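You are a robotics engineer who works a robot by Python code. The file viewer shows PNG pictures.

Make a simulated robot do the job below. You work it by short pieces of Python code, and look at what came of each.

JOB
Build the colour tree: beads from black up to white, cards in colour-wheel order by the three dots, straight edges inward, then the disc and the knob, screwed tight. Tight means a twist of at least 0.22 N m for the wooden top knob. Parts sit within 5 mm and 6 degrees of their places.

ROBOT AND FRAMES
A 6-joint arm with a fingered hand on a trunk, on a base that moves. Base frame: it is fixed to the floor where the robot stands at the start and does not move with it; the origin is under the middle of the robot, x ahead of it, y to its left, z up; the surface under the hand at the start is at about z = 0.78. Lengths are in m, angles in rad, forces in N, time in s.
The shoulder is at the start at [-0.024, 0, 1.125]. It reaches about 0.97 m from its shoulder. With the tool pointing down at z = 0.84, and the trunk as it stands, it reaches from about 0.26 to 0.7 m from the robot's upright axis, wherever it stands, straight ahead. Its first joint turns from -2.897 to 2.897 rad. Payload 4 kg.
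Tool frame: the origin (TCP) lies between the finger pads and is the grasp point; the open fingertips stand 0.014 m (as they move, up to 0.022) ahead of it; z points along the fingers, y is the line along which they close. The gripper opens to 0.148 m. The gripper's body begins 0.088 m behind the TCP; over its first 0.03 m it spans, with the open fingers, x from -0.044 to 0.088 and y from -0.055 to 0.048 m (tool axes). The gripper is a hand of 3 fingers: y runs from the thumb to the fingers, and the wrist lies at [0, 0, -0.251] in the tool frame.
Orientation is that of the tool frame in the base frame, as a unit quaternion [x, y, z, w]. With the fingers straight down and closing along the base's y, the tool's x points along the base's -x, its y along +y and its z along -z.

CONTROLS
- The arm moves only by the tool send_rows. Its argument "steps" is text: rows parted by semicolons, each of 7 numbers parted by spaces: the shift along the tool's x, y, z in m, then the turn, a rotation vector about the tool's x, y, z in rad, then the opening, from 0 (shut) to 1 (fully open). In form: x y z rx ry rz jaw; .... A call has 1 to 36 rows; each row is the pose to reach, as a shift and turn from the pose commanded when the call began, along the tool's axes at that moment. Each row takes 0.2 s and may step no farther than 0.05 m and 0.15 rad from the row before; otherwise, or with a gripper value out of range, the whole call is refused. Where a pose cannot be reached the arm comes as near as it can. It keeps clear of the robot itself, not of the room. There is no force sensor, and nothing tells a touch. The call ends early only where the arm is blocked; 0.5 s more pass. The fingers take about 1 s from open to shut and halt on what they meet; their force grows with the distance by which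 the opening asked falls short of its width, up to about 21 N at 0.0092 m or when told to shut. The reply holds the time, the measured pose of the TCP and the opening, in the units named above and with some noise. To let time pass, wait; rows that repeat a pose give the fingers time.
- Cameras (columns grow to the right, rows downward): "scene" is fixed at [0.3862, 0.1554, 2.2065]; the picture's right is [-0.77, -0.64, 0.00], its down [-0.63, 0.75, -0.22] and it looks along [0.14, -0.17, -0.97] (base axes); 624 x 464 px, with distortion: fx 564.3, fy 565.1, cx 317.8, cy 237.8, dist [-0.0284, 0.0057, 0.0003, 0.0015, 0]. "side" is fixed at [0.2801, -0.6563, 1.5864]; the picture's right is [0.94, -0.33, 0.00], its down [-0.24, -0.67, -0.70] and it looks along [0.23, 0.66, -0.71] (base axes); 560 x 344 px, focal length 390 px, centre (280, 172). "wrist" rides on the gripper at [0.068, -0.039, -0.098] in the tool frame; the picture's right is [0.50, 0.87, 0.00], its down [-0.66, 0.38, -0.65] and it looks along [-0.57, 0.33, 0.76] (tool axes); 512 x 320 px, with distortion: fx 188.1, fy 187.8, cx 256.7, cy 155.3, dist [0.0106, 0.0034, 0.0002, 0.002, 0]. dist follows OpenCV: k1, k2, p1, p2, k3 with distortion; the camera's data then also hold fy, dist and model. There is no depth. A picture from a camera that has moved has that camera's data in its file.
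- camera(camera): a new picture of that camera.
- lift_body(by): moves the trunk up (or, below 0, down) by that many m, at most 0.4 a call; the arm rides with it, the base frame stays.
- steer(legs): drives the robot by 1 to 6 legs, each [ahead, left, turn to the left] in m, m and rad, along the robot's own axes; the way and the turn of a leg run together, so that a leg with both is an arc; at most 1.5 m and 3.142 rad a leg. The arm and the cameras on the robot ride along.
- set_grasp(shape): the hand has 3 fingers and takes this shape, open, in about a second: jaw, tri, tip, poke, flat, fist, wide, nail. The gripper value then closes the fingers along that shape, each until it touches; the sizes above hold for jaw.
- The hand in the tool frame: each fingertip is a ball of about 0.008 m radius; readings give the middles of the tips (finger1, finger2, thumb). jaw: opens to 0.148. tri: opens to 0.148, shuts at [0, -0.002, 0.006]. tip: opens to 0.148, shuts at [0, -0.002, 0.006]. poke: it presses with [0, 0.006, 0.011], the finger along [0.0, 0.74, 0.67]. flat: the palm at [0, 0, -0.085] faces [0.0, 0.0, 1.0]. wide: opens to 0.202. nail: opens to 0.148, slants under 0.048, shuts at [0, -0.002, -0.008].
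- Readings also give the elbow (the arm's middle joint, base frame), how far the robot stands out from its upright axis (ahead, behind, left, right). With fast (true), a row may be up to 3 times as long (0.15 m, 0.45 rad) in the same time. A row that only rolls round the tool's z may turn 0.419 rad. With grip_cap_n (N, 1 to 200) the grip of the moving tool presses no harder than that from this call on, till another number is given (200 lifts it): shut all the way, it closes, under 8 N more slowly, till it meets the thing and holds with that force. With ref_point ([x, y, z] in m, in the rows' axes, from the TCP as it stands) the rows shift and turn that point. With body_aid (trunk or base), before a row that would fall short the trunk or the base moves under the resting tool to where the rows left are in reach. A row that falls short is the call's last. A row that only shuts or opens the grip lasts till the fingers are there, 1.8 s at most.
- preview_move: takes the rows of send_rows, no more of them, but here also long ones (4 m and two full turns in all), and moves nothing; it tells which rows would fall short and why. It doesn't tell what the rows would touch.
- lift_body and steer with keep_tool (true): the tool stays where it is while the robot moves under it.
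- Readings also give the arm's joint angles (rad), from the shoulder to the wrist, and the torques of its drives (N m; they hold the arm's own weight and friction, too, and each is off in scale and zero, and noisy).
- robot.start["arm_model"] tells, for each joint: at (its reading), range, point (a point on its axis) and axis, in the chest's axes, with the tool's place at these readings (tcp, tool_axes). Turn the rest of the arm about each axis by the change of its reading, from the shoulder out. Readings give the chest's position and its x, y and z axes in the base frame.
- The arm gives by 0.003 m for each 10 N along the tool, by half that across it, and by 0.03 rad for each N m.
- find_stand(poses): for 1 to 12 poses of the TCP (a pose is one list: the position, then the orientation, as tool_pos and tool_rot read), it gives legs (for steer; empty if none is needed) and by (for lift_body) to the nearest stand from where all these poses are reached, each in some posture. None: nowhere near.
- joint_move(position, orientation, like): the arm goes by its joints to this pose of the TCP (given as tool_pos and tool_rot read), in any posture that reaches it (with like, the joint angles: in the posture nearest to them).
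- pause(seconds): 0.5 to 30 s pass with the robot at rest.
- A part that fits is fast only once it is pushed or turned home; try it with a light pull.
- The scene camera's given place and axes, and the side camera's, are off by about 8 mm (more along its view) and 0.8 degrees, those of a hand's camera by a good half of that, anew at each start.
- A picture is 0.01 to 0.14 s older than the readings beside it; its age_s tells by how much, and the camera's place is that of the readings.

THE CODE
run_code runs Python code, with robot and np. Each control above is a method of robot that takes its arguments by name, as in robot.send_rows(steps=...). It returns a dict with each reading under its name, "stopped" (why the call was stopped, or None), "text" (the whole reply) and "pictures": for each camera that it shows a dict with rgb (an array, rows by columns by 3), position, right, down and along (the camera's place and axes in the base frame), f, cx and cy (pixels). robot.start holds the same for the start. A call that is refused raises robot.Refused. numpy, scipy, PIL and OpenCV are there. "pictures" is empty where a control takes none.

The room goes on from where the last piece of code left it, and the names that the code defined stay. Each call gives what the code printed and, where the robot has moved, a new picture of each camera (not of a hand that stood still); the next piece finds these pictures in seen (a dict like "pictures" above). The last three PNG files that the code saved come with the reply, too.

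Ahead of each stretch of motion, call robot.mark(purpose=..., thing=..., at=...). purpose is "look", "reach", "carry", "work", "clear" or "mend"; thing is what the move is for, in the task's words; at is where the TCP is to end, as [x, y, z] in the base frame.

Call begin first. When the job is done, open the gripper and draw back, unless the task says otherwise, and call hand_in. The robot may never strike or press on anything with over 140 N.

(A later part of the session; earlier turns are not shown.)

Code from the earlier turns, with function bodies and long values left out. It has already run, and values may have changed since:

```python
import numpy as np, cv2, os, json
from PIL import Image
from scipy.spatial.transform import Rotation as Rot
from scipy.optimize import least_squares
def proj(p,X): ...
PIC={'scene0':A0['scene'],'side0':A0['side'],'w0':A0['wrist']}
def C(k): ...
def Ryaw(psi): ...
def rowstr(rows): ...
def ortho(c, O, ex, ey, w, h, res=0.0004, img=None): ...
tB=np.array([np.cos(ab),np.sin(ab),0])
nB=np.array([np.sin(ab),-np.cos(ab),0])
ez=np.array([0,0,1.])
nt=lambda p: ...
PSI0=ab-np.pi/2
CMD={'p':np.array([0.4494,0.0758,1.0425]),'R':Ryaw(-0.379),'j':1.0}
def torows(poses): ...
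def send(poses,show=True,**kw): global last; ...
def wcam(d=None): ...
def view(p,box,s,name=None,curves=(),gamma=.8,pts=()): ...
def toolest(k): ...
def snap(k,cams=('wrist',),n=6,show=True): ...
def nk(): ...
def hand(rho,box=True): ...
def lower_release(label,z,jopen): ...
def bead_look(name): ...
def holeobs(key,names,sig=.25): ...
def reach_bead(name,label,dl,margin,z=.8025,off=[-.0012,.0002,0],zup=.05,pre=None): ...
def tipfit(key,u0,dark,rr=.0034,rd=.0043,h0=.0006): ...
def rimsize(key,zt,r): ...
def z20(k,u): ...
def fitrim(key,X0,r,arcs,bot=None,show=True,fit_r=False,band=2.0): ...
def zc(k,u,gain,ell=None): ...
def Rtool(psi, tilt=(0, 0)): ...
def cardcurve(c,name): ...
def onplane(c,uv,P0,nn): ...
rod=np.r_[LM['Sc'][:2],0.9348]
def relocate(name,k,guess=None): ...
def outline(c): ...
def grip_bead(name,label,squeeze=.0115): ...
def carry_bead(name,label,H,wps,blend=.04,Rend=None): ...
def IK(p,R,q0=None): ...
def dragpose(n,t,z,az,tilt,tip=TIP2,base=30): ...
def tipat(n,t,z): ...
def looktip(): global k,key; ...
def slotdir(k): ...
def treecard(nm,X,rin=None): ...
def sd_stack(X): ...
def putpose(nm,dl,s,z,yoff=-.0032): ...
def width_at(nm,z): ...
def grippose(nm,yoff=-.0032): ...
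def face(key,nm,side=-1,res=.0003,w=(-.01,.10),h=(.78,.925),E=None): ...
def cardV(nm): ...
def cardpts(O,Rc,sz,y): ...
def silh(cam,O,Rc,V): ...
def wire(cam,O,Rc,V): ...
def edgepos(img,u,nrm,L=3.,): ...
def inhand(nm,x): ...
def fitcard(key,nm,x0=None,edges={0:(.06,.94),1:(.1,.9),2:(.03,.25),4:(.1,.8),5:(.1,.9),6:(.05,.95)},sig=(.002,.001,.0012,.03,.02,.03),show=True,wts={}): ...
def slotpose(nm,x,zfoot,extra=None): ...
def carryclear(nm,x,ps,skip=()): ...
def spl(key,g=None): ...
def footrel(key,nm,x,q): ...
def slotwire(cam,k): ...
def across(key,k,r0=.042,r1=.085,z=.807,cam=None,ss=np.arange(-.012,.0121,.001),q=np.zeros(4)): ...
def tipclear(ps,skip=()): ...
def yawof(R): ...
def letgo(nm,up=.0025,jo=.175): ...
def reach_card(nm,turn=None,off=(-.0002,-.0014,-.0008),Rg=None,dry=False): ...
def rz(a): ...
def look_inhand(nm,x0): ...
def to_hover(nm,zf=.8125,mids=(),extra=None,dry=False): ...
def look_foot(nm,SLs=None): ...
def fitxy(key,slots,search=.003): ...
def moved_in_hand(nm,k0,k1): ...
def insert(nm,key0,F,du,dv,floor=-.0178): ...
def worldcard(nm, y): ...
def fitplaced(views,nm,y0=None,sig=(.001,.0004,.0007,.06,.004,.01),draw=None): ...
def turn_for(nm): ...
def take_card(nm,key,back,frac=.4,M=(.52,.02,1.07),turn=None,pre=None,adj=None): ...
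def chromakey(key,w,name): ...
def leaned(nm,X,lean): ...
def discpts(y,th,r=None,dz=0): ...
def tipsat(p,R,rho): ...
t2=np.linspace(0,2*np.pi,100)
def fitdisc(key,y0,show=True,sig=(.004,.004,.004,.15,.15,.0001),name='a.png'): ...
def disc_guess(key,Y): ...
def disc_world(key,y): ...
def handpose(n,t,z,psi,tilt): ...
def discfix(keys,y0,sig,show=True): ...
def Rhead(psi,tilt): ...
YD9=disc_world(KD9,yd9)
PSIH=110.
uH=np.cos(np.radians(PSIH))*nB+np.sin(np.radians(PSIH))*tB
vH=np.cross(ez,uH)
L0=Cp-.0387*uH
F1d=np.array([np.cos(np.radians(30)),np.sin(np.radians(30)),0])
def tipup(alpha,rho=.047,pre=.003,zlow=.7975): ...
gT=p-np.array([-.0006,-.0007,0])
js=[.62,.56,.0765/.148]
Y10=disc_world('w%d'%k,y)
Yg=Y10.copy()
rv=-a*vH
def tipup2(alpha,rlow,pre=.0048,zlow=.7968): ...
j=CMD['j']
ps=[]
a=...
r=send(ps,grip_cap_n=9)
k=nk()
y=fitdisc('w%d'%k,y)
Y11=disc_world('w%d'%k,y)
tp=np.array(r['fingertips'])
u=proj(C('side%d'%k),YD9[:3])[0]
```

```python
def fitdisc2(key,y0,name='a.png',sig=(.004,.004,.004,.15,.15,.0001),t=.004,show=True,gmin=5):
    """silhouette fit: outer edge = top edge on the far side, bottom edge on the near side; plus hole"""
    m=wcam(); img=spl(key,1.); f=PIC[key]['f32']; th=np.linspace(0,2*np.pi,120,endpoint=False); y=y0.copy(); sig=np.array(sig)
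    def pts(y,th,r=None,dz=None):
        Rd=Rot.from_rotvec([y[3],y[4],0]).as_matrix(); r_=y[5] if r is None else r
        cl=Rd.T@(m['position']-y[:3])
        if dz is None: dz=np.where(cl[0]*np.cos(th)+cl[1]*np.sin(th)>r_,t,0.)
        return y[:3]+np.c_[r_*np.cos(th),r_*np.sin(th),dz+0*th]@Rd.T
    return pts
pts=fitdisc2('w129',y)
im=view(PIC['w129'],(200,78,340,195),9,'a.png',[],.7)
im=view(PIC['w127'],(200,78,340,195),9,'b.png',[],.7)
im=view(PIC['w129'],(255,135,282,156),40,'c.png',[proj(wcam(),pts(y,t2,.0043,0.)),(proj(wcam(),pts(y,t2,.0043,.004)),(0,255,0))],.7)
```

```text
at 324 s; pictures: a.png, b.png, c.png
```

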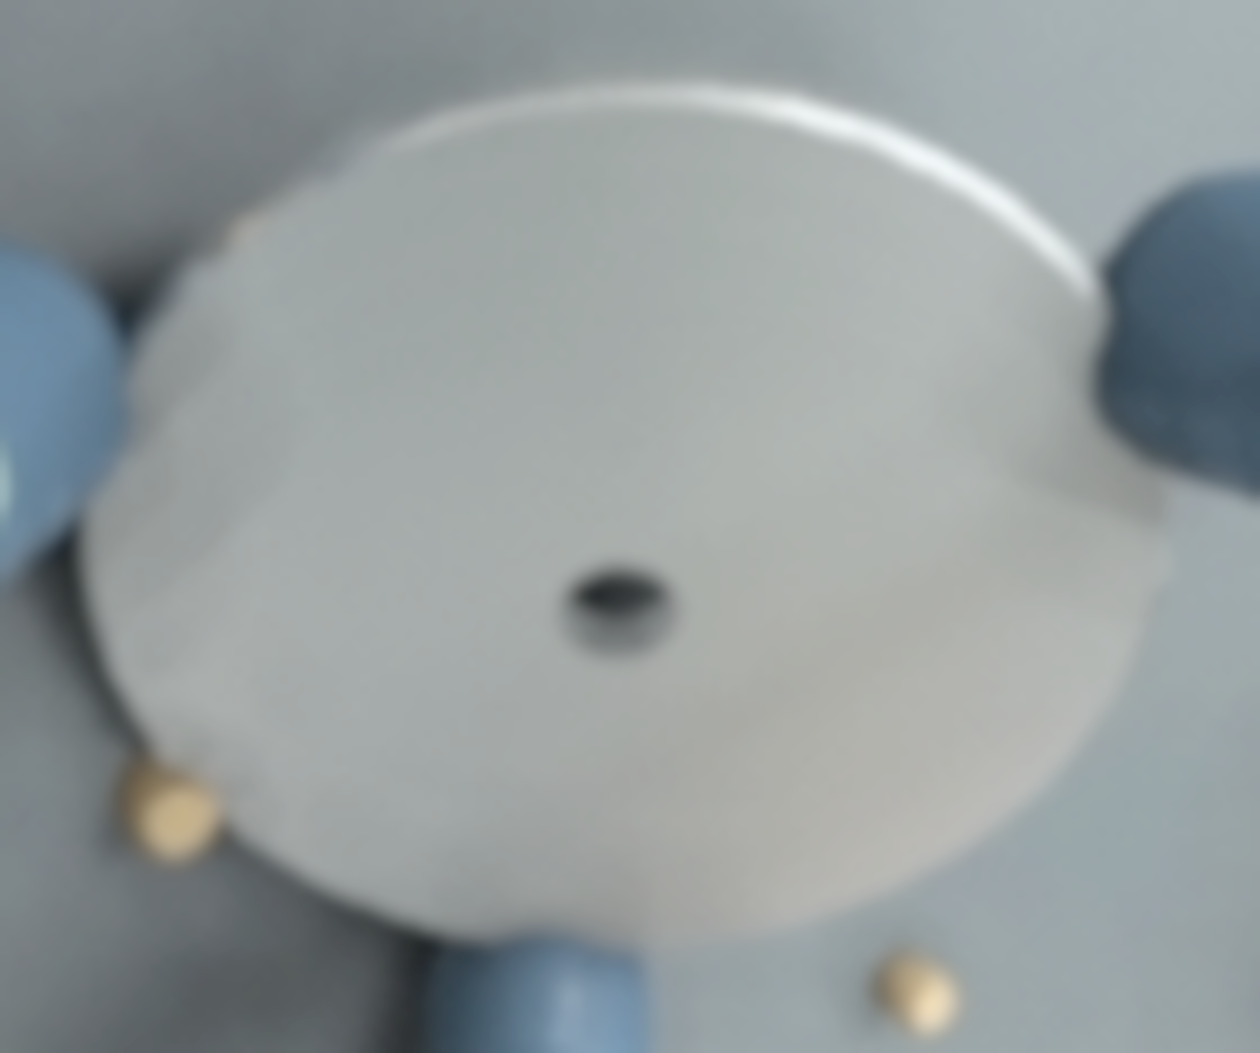

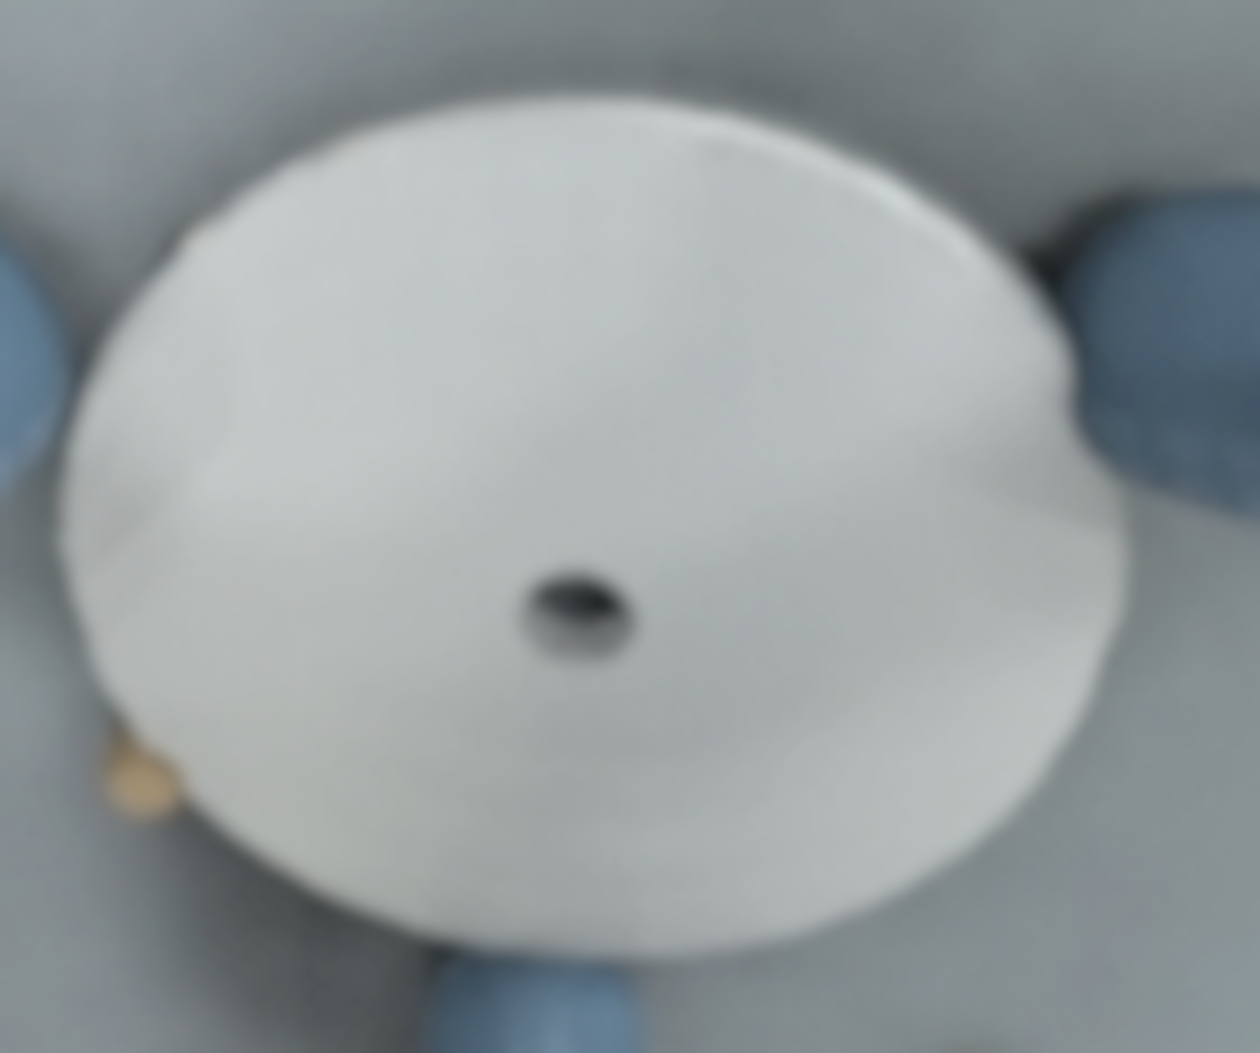

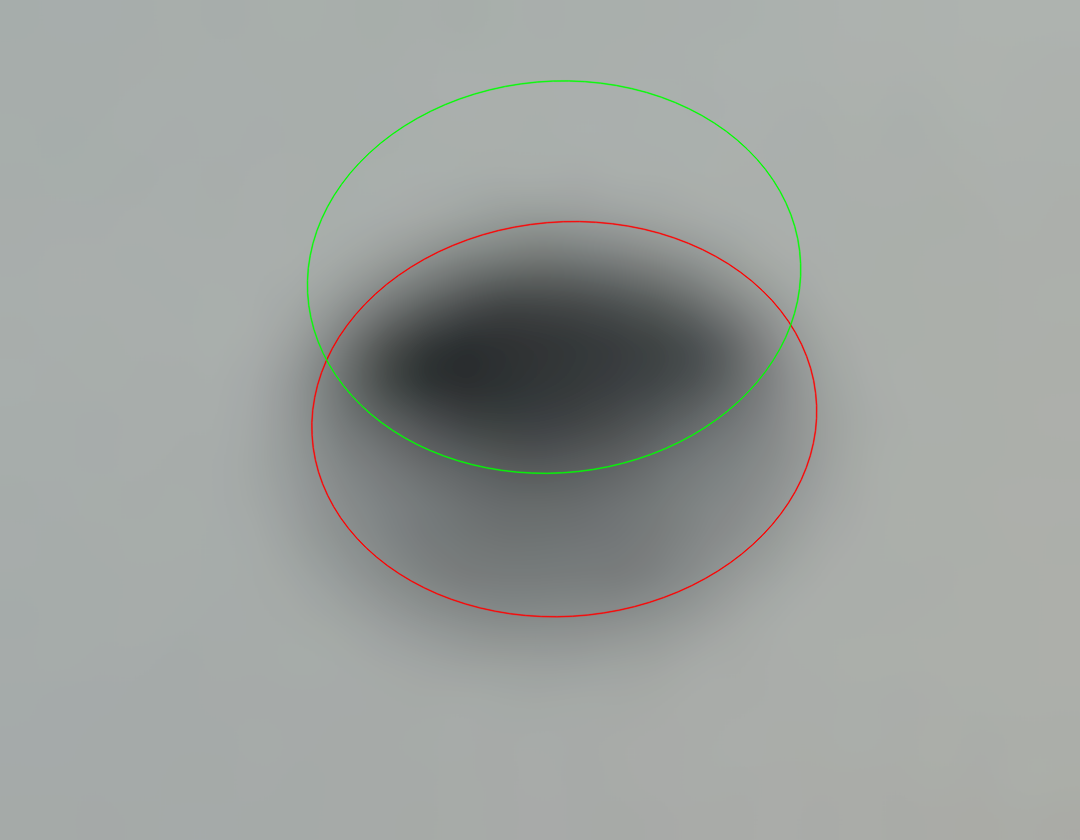

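```python
def dpts(y,th,r=None,dz=None,t=.004,cam=None):
    Rd=Rot.from_rotvec([y[3],y[4],0]).as_matrix(); r_=y[5] if r is None else r
    cl=Rd.T@((wcam()['position'] if cam is None else cam)-y[:3])
    if dz is None: dz=np.where(cl[0]*np.cos(th)+cl[1]*np.sin(th)>r_,t,0.)
    return y[:3]+np.c_[r_*np.cos(th),r_*np.sin(th),dz+0*th]@Rd.T
def fitdisc2(key,y0,name='a.png',sig=(.004,.004,.004,.15,.15,.00005),show=True,gmin=6,R=.040,hole=True,excl=()):
    m=wcam(); img=spl(key,1.); f=PIC[key]['f32']; th=np.linspace(0,2*np.pi,144,endpoint=False); y0=y0.copy(); y0[5]=R; y=y0.copy(); sig=np.array(sig)
    tips=np.array(PIC[key]['read']['fingertips']); 
    for it in range(5):
        S=[]; cen=proj(m,y[:3])[0]; P_=dpts(y,th)
        dz=np.where((P_-y[:3])@Rot.from_rotvec([y[3],y[4],0]).as_matrix()[:,2]>.002,.004,0.)
        for t_,d_,X,u,u2 in zip(th,dz,P_,proj(m,P_),proj(m,dpts(y,th+.01,dz=dz))):
            if np.linalg.norm(tips[:,:2]-X[:2],axis=1).min()<.0155: continue
            if any(a<=np.degrees(t_)<=b for a,b in excl): continue
            t=(u2-u)/np.linalg.norm(u2-u); nr=np.array([t[1],-t[0]]); nr*=np.sign(nr@(u-cen))
            e,g=edgepos(img,u,nr,4 if it<1 else 1.5); ui=u+(e-2.5)*nr; pi=f[int(round(ui[1])),int(round(ui[0]))]
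            if g>gmin and pi.min()>100 and np.ptp(pi)<22: S.append((t_,u+e*nr,nr,d_,y[5]))
        ns=len(S)
        if hole:
            th2=np.linspace(0,2*np.pi,20,endpoint=False)
            for t_,u,u2 in zip(th2,proj(m,dpts(y,th2,.0043,0.)),proj(m,dpts(y,th2+.01,.0043,0.))):
                t=(u2-u)/np.linalg.norm(u2-u); nr=np.array([t[1],-t[0]]); nr*=np.sign(nr@(u-cen)); e,g=edgepos(img,u,nr,1.5)
                if g>gmin: S.append((t_,u+e*nr,nr,0.,-1))
        T_=np.array([s[0] for s in S]);U=np.array([s[1] for s in S]);N=np.array([s[2] for s in S]);D=np.array([s[3] for s in S]);H=np.array([s[4]<0 for s in S])
        def res(z): return ((proj(m,dpts(z,T_,np.where(H,z[6],z[5]),D))-U)*N).sum(1)
        z=least_squares(lambda z:np.r_[res(z)/.4,(z[:6]-y0)/sig,(z[6]-.0043)/.0005],np.r_[y,.0043],loss='soft_l1',x_scale=np.r_[sig,.0005]).x; y=z[:6]
    hs=[round(float(dpts(y,np.radians([a]),dz=0.)[0,2]*1e3),1) for a in(30,150,-90)]
    if show:
        print(key,'disc in tool',(y[:3]*1e3).round(2),'tilt',np.degrees(y[3:5]).round(2),'R %.2f rh %.2f'%(y[5]*1e3,z[6]*1e3),'top edge z at F1,F2,T',hs,'tip z',(tips[:,2]*1e3).round(1),'tip dist',(np.linalg.norm(tips[:,:2]-y[:2],axis=1)*1e3).round(1),'rms %.2f n %d+%d'%(res(z).std(),ns,len(S)-ns))
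        if name: view(PIC[key],(190,70,350,200),7,name,[proj(m,dpts(y,t2)),proj(m,dpts(y,t2,.0043,0.))],.8,pts=U)
    return y
for kk,y0 in [('w126',[4,3.5,9,-5,1.7]),('w127',[2.1,2.6,9.5,-5,1.8]),('w128',[3.2,3.2,7.9,-1.3,2]),('w129',[5.3,4.3,7.7,0,.4])]:
    y0=np.r_[np.array(y0[:3])/1e3,np.radians(y0[3:]),.04]
    y=fitdisc2(kk,y0); disc_world(kk,y)
```

```text
w126 disc in tool [3.46 3.66 8.36] tilt [-4.41  3.32] R 40.00 rh 4.29 top edge z at F1,F2,T [4.8, 8.8, 11.4] tip z [5.9 6.6 5.9] tip dist [54.4 59.7 63.7] rms 0.25 n 138+20
disc centre nt [0.5183 0.2004 0.7946] tilt about n,t [ 5.6 -0.3] high side azimuth (n,t) 87 top z min/max 0.7907 0.7985
w127 disc in tool [1.44 2.82 9.05] tilt [-4.41  3.27] R 40.00 rh 4.28 top edge z at F1,F2,T [5.5, 9.5, 12.1] tip z [5.9 6.5 6. ] tip dist [46.  46.2 50. ] rms 0.26 n 103+20
disc centre nt [0.5188 0.1987 0.794 ] tilt about n,t [ 5.6 -0.4] high side azimuth (n,t) 86 top z min/max 0.7901 0.7979
w128 disc in tool [2.37 3.61 7.67] tilt [-0.59  3.36] R 40.00 rh 4.07 top edge z at F1,F2,T [5.4, 9.5, 8.1] tip z [5.5 6.5 6. ] tip dist [44.  46.7 50.8] rms 0.32 n 101+20
disc centre nt [0.5206 0.1963 0.8078] tilt about n,t [23.9  9.7] high side azimuth (n,t) 113 top z min/max 0.7904 0.8251
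w129 disc in tool [4.5  4.74 7.61] tilt [0.31 1.41] R 40.00 rh 4.21 top edge z at F1,F2,T [6.9, 8.6, 7.4] tip z [6.6 4.9 5.7] tip dist [43.4 43.8 46.7] rms 0.33 n 93+20
disc centre nt [0.5219 0.1942 0.8117] tilt about n,t [30.5 11.9] high side azimuth (n,t) 112 top z min/max 0.79 0.8333
at 324 s; pictures: a.png
```

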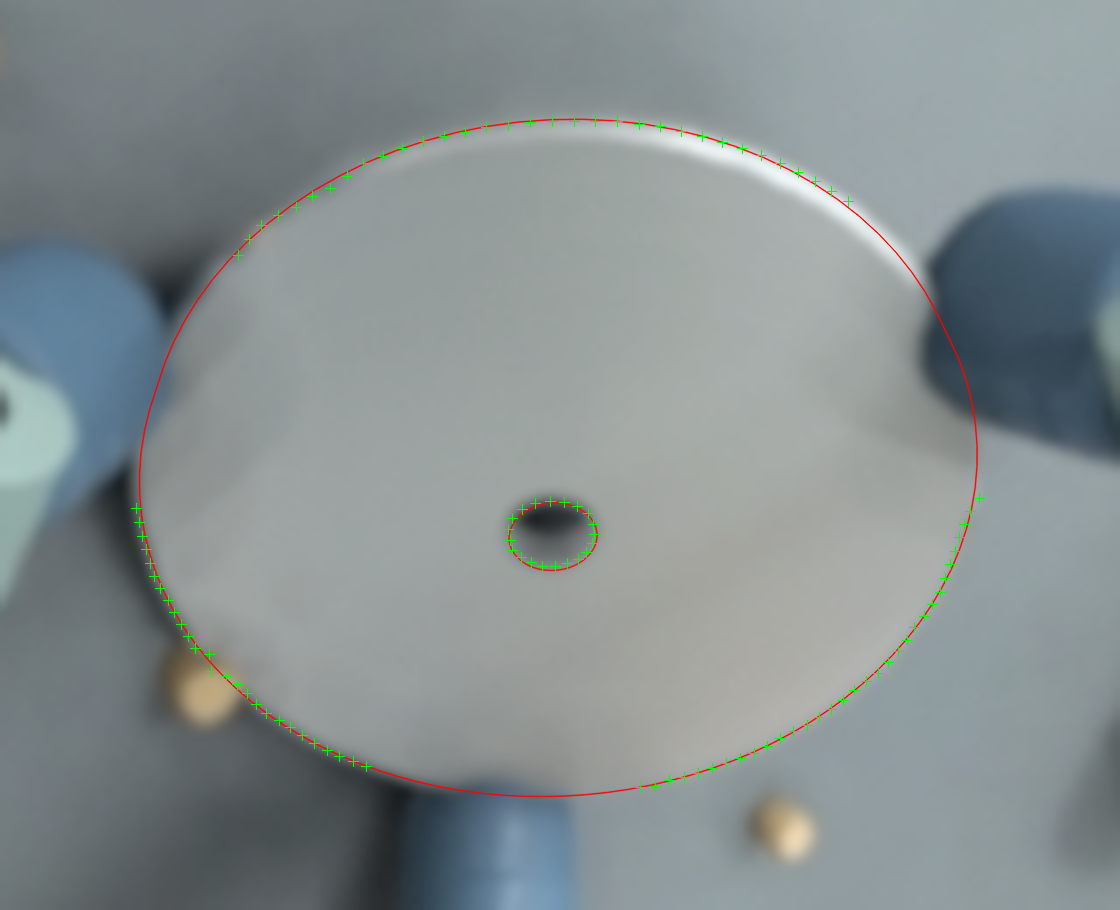

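```python
y129=y.copy(); Y11=disc_world('w129',y129)
def discframe(alpha):
    a=np.radians(alpha); up=np.cos(a)*uH+np.sin(a)*ez; w=-np.sin(a)*uH+np.cos(a)*ez; return up,w
up,w=discframe(32.6); TOPC=Y11[:3]-.040*up   # top corner of the low edge
print(np.round(nt(TOPC),4))
def handon(alpha,du,lat,zF1,zlow):
    up,w=discframe(alpha); tc=TOPC.copy(); tc[2]+=.004*(np.cos(np.radians(alpha))-np.cos(np.radians(32.6)))
    cen=tc+.040*up; dt=(zF1-zlow)/.060   # extra tilt: low side deeper
    R=Rot.from_rotvec(-(np.radians(alpha)+dt)*vH).as_matrix()@Ryaw(PSI0+np.radians(PSIH-150))
    zc=(zF1+2*zlow)/3; latd=np.array([-.5,.866,0])
    return cen-R@(du*F1d+lat*latd+[0,0,zc]),R
p,R=handon(32.6,.0063,.00185,.0069,.008); print('now: model-cmd',((p-CMD['p'])*1e3).round(1),np.degrees(Rot.from_matrix(R@CMD['R'].T).as_rotvec()).round(1))
ps=[]
for a,du,lat,zl,op in [(33.5,.0052,.0016,.0068,.072),(35.5,.0042,.0013,.0058,.072),(37.5,.0032,.001,.005,.072),(39,.0022,.0007,.0042,.072),(40,.0014,.0005,.0034,.072),(40,.001,.0005,.0032,.072),(40,.0008,.0005,.0032,.066),(40,.0008,.0005,.0032,.062)]:
    p,R=handon(a,du,lat,.0066,zl); ps.append((p,R,op/.148)); print(np.round((p-CMD['p'])@np.c_[uH,vH,ez]*1e3,1),np.degrees(np.arccos(-R[2,2])).round(1),tipsat(p,R,.0445)[:,2].round(4))
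print(tipclear(ps,skip=('disc',)))
print(robot.preview_move(steps=rowstr(torows(ps)))['text'])
```

```text
disc centre nt [0.5219 0.1942 0.8117] tilt about n,t [30.5 11.9] high side azimuth (n,t) 112 top z min/max 0.79 0.8333
[0.5334 0.1626 0.7901]
now: model-cmd [-0.2 -0.9  2. ] [-0.8  0.   0. ]
[ 0.1 -0.1  2. ] 33.3 [0.8343 0.7977 0.7977]
[ 0.4 -0.4  2.8] 36.3 [0.8371 0.7976 0.7976]
[ 0.5 -0.7  3.7] 39.0 [0.8399 0.7979 0.7979]
[ 0.9 -1.   4.4] 41.3 [0.8422 0.7981 0.7981]
[ 1.3 -1.2  4.9] 43.1 [0.8438 0.7982 0.7982]
[ 1.7 -1.2  5.1] 43.2 [0.8441 0.7984 0.7984]
[ 1.9 -1.2  5.2] 43.2 [0.8442 0.7985 0.7985]
[ 1.9 -1.2  5.2] 43.2 [0.8442 0.7985 0.7985]
[(0.9, 'board', 1), (12.5, 'peg2', 5), (13.5, 'peg6', 4), (24.6, 'peg4', 7)]
every row is in reach
fingertips at the last pose, as now bent (base frame): [[0.558, 0.002, 0.848], [0.59, -0.052, 0.801], [0.518, -0.047, 0.8]]
at 324 s; pictures: scene, wrist, side
```

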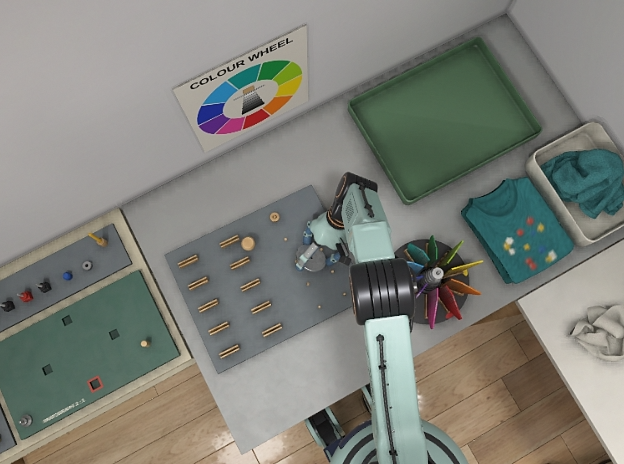

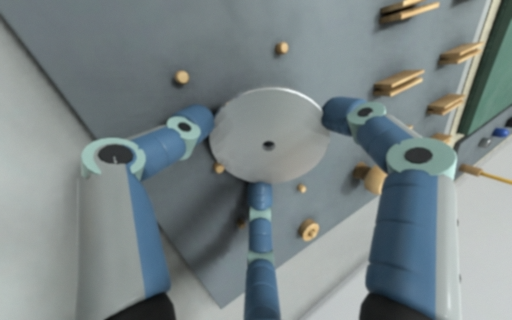

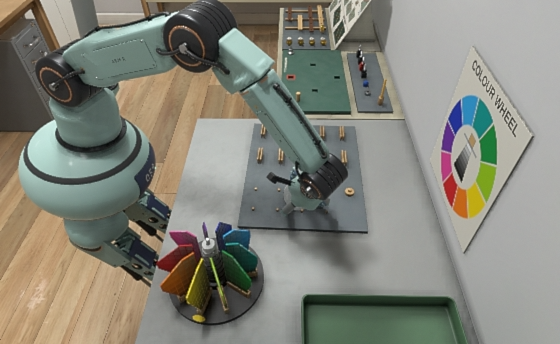

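```python
ps=[(p-.0008*ez,R,j) for p,R,j in ps]
robot.mark(purpose='mend',thing='disc',at=[float(v) for v in ps[-1][0]])
r=send(ps,grip_cap_n=10)
k=nk(); snap(k,('wrist','side'))
y=fitdisc2('w%d'%k,np.r_[.0015,.001,.006,0,0,.04]); Y12=disc_world('w%d'%k,y)
tp=np.array(r['fingertips']); print('rho',np.hypot(tp[:,0],tp[:,1]).round(4),tp[:,2])
```

```text
t=326.2 rows=8 cmd [ 0.5551 -0.0372  0.8173] read-cmd [-0.1 -2.7 -0.1] rot [-6. -0. -5.]
   grip 0.0709 tips [[0.043, 0.0247, 0.0062], [-0.0353, 0.02, 0.0055], [-0.0002, -0.0417, 0.0057]] tq [0.87, -22.12, 0.62, -5.09, 0.59, 0.33, 0.0] q [0.407, 1.047, 0.0, 1.257, 0.602, 1.332, -1.588] trunk [-0.275, 0.042]
fused-cmd [-1.  -1.7 -0.1] [-4.9  2.2 -4.3]
w130 disc in tool [3.44 4.27 8.09] tilt [-0.42  1.58] R 40.00 rh 4.15 top edge z at F1,F2,T [7.0, 8.9, 8.4] tip z [6.2 5.5 5.7] tip dist [44.5 41.8 46.1] rms 0.48 n 95+20
disc centre nt [0.5222 0.1953 0.8148] tilt about n,t [41.1 14.2] high side azimuth (n,t) 110 top z min/max 0.7872 0.8423
rho [0.0496 0.0406 0.0417] [0.0062 0.0055 0.0057]
at 326 s; pictures: scene, wrist, side, a.png
```

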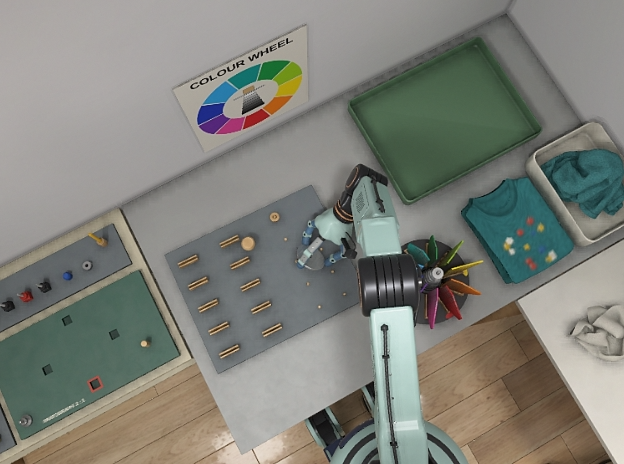

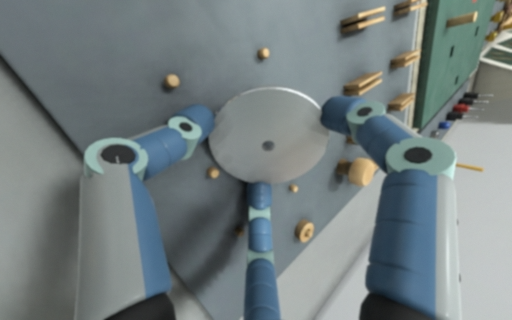

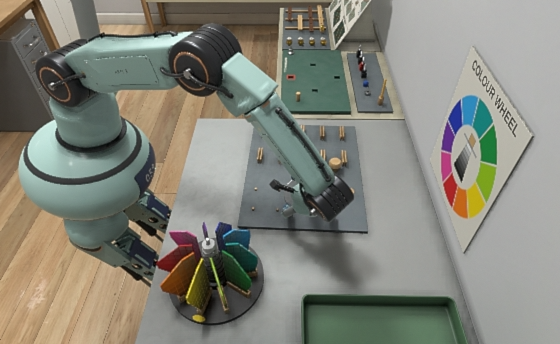

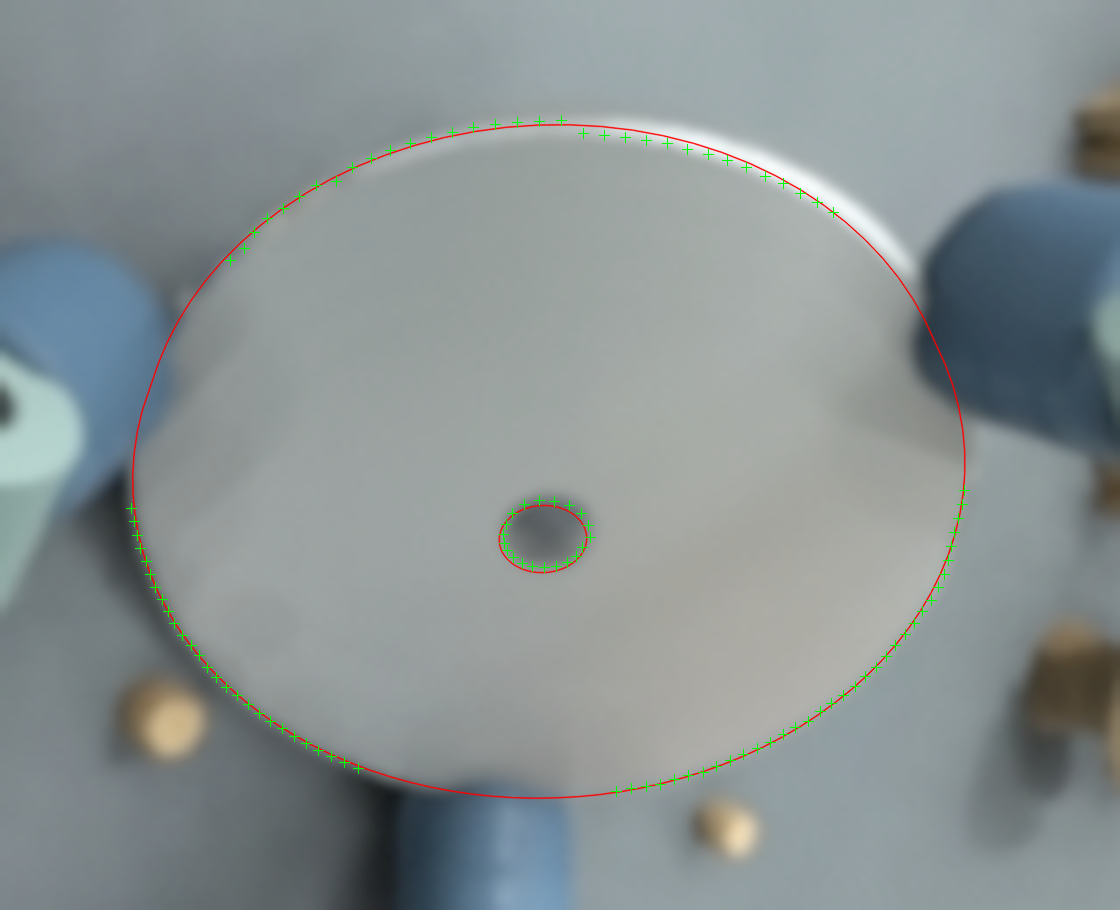

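```python
y=fitdisc2('w130',y129); Y12=disc_world('w130',y)
a=view(PIC['w129'],(200,78,340,195),5,None,[],.7); b=view(PIC['w130'],(200,78,340,195),5,None,[],.7)
Image.fromarray(np.hstack([a,b])).save('b.png')
d=PIC['w130']['f32']-PIC['w129']['f32']
Image.fromarray(cv2.resize(np.clip(128+4*d[78:195,200:340],0,255).astype(np.uint8),None,fx=8,fy=8,interpolation=cv2.INTER_CUBIC)).save('c.png')
pt,Rt=toolest('w130'); print((pt+np.array(r['fingertips'])@Rt.T).round(4))
```

```text
w130 disc in tool [4.39 4.47 7.72] tilt [0.63 0.42] R 40.00 rh 4.26 top edge z at F1,F2,T [7.7, 8.2, 7.3] tip z [6.2 5.5 5.7] tip dist [43.6 42.6 46.4] rms 0.33 n 94+20
disc centre nt [0.5218 0.1956 0.8157] tilt about n,t [39.6 14.1] high side azimuth (n,t) 111 top z min/max 0.7889 0.8424
[[ 0.5568  0.0016  0.8464]
 [ 0.5882 -0.0525  0.7991]
 [ 0.5174 -0.048   0.7988]]
at 326 s; pictures: a.png, b.png, c.png
```

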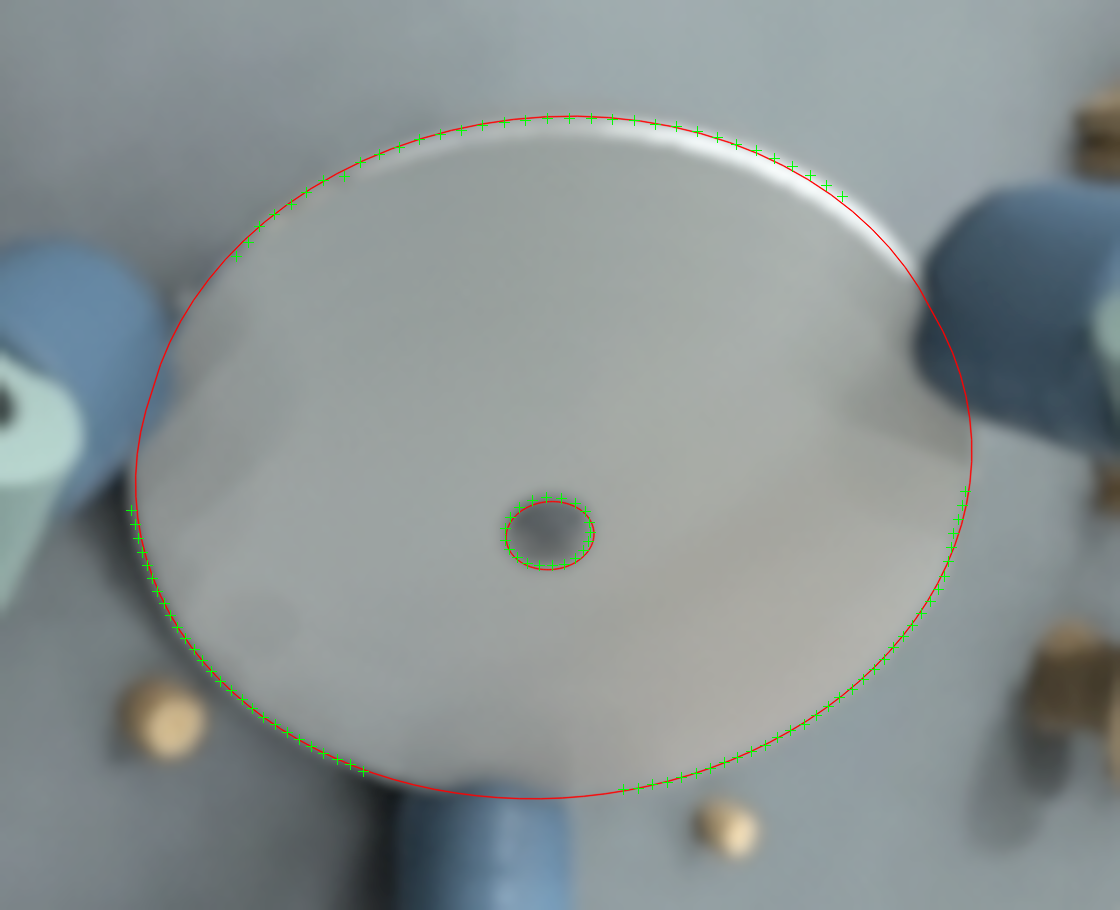

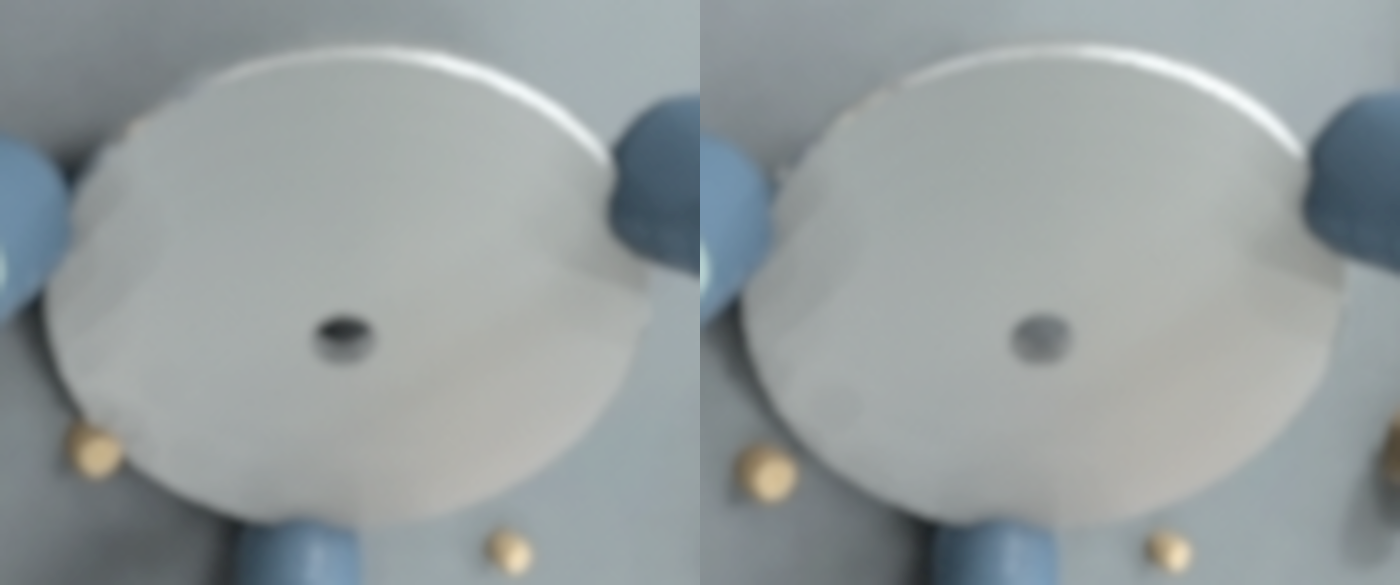

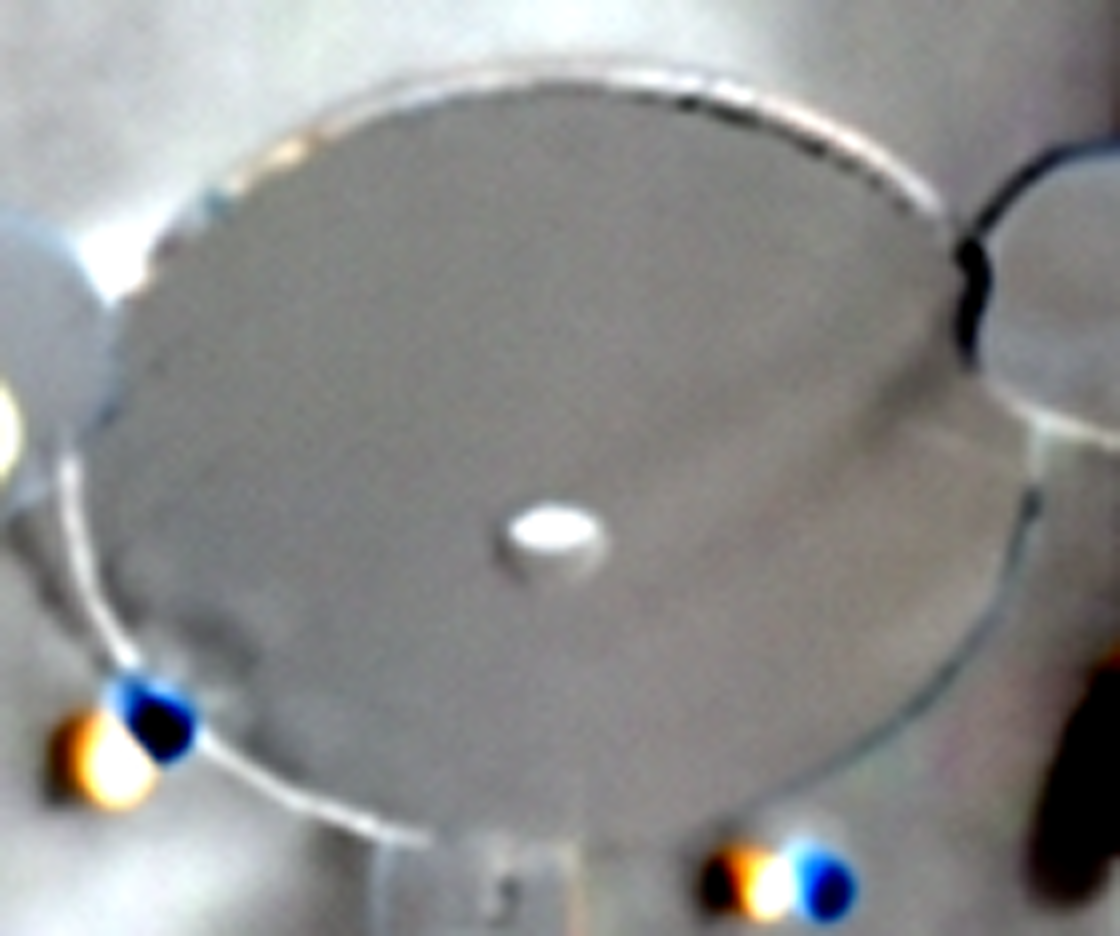

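```python
y130=y.copy()
p0=CMD['p'].copy(); R1=CMD['R'].copy()
ps=[(p0+ez*dz+uH*du,Rot.from_rotvec(np.radians(da)*vH).as_matrix()@R1,CMD['j']) for dz,du,da in [(.002,0,0),(.005,.0005,1),(.009,.001,3),(.013,.001,6),(.015,.001,8)]]
robot.mark(purpose='carry',thing='disc',at=[float(v) for v in ps[-1][0]])
r=send(ps)
k=nk(); snap(k,('wrist','side'))
y=fitdisc2('w%d'%k,y130); Y12=disc_world('w%d'%k,y)
d=PIC['w%d'%k]['f32']-PIC['w130']['f32']
Image.fromarray(cv2.resize(np.clip(128+4*d[78:195,200:340],0,255).astype(np.uint8),None,fx=8,fy=8,interpolation=cv2.INTER_CUBIC)).save('c.png')
```

```text
t=327.6 rows=5 cmd [ 0.5552 -0.0362  0.8323] read-cmd [ 0.9 -0.4  0.9] rot [ 2. -5. -5.]
   grip 0.0708 tips [[0.043, 0.0247, 0.0062], [-0.0353, 0.02, 0.0055], [-0.0002, -0.0417, 0.0057]] tq [1.58, -21.44, 0.59, -5.63, 0.28, 0.51, 0.08] q [0.377, 0.932, 0.0, 1.382, 0.553, 1.194, -1.56] trunk [-0.275, 0.042]
fused-cmd [ 0.5 -0.8  0.8] [ 1.6 -4.2 -3.2]
w131 disc in tool [4.63 4.36 7.37] tilt [0.76 0.89] R 40.00 rh 4.29 top edge z at F1,F2,T [7.1, 8.2, 6.8] tip z [6.2 5.5 5.7] tip dist [43.4 42.9 46.3] rms 0.31 n 95+20
disc centre nt [0.5223 0.1975 0.8307] tilt about n,t [33.  12.3] high side azimuth (n,t) 111 top z min/max 0.8076 0.8537
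at 328 s; pictures: scene, wrist, side, a.png, c.png
```

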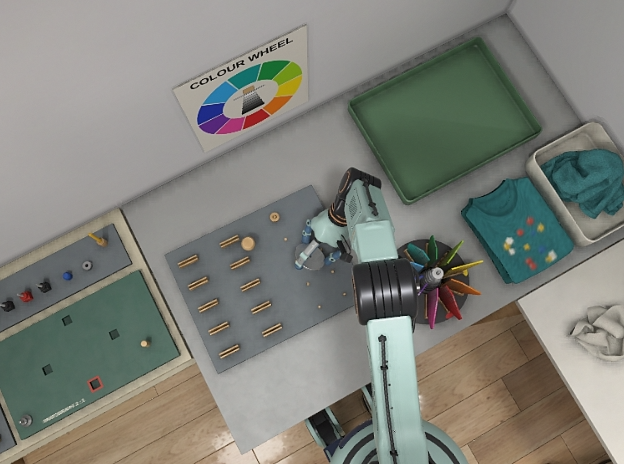

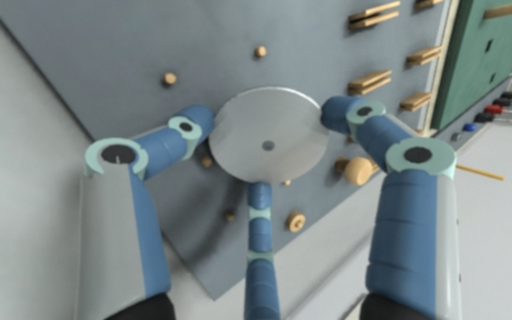

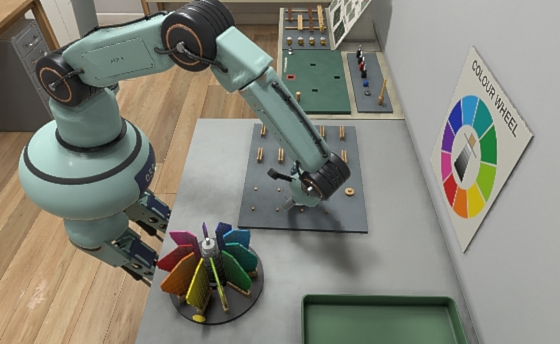

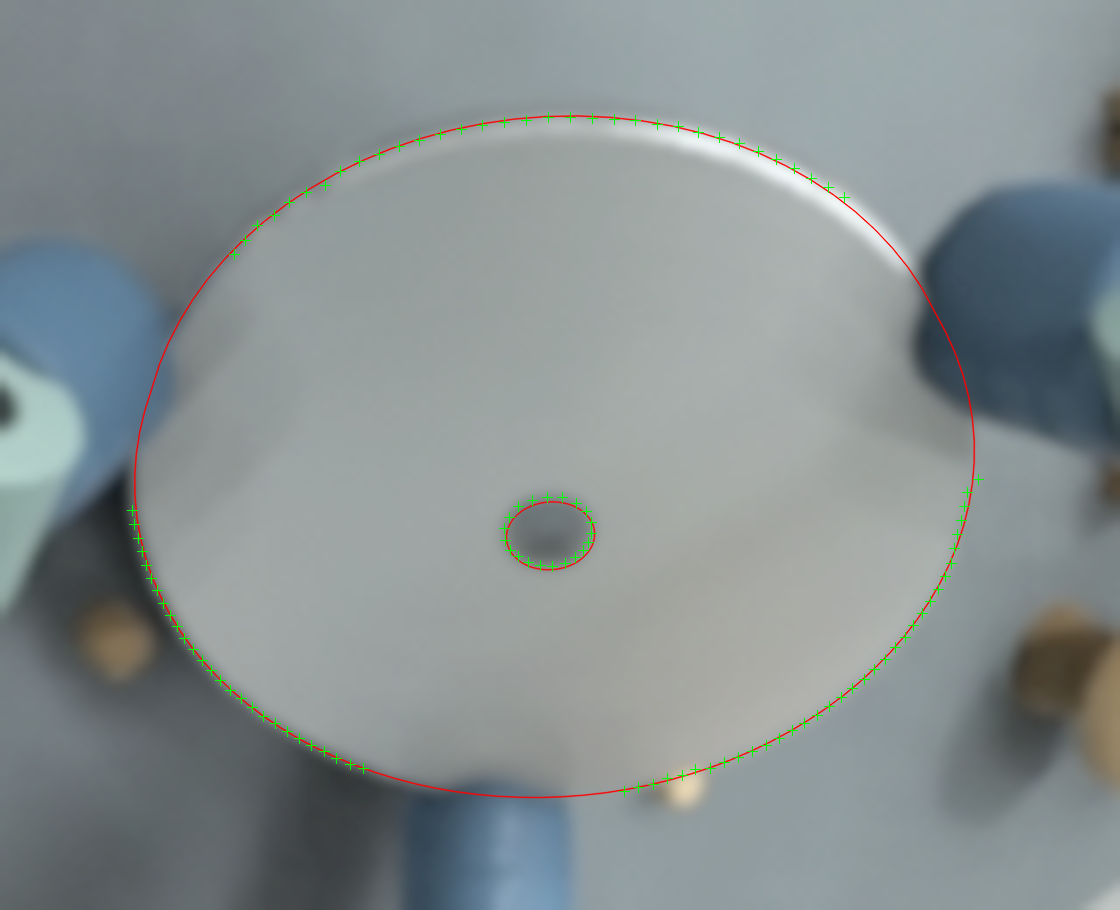

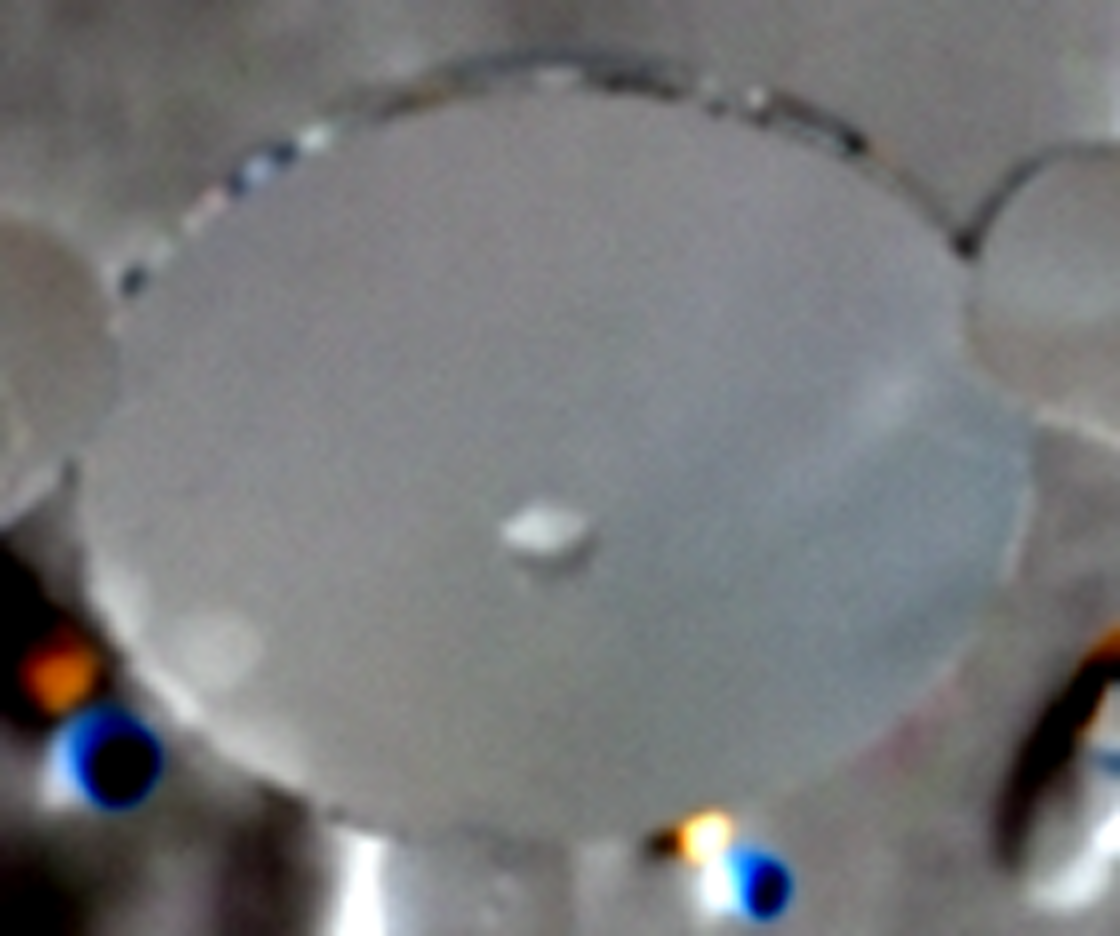

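```python
for kk,z in [('scene126',.918)]:
    c=C(kk); O=np.r_[rod[:2],z]; im=ortho(c,O,np.array([1.,0,0]),np.array([0,1.,0]),(-.11,.11),(-.11,.11),.0002)
    im=np.ascontiguousarray(np.clip(im,0,255).astype(np.uint8))
    for k_ in range(10):
        u=slotdir(k_); a=(550+u[0]*170,550-u[1]*170); b=(550+u[0]*400,550-u[1]*400); cv2.line(im,tuple(map(int,a)),tuple(map(int,b)),(255,255,255),1,cv2.LINE_AA)
    cv2.circle(im,(550,550),200,(255,255,255),1)
    Image.fromarray(im).save('a.png')
print([k for k in PIC if k.startswith('w1')][-40:])
print(outline('purple') if callable(outline) else 0, cardV('purple'))
```

```text
['w12', 'w13', 'w14', 'w15', 'w16', 'w17', 'w18', 'w19', 'w100', 'w101', 'w102', 'w103', 'w104', 'w105', 'w106', 'w107', 'w108', 'w109', 'w110', 'w111', 'w112', 'w113', 'w114', 'w115', 'w116', 'w117', 'w118', 'w119', 'w120', 'w121', 'w122', 'w123', 'w124', 'w125', 'w126', 'w127', 'w128', 'w129', 'w130', 'w131']
[[0.     0.7875]
 [0.053  0.7875]
 [0.053  0.803 ]
 [0.071  0.826 ]
 [0.071  0.848 ]
 [0.028  0.9165]
 [0.     0.9165]] [[0.     0.    ]
 [0.0548 0.    ]
 [0.0548 0.0245]
 [0.071  0.0385]
 [0.071  0.0605]
 [0.0274 0.129 ]
 [0.     0.129 ]]
at 328 s; pictures: a.png
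```

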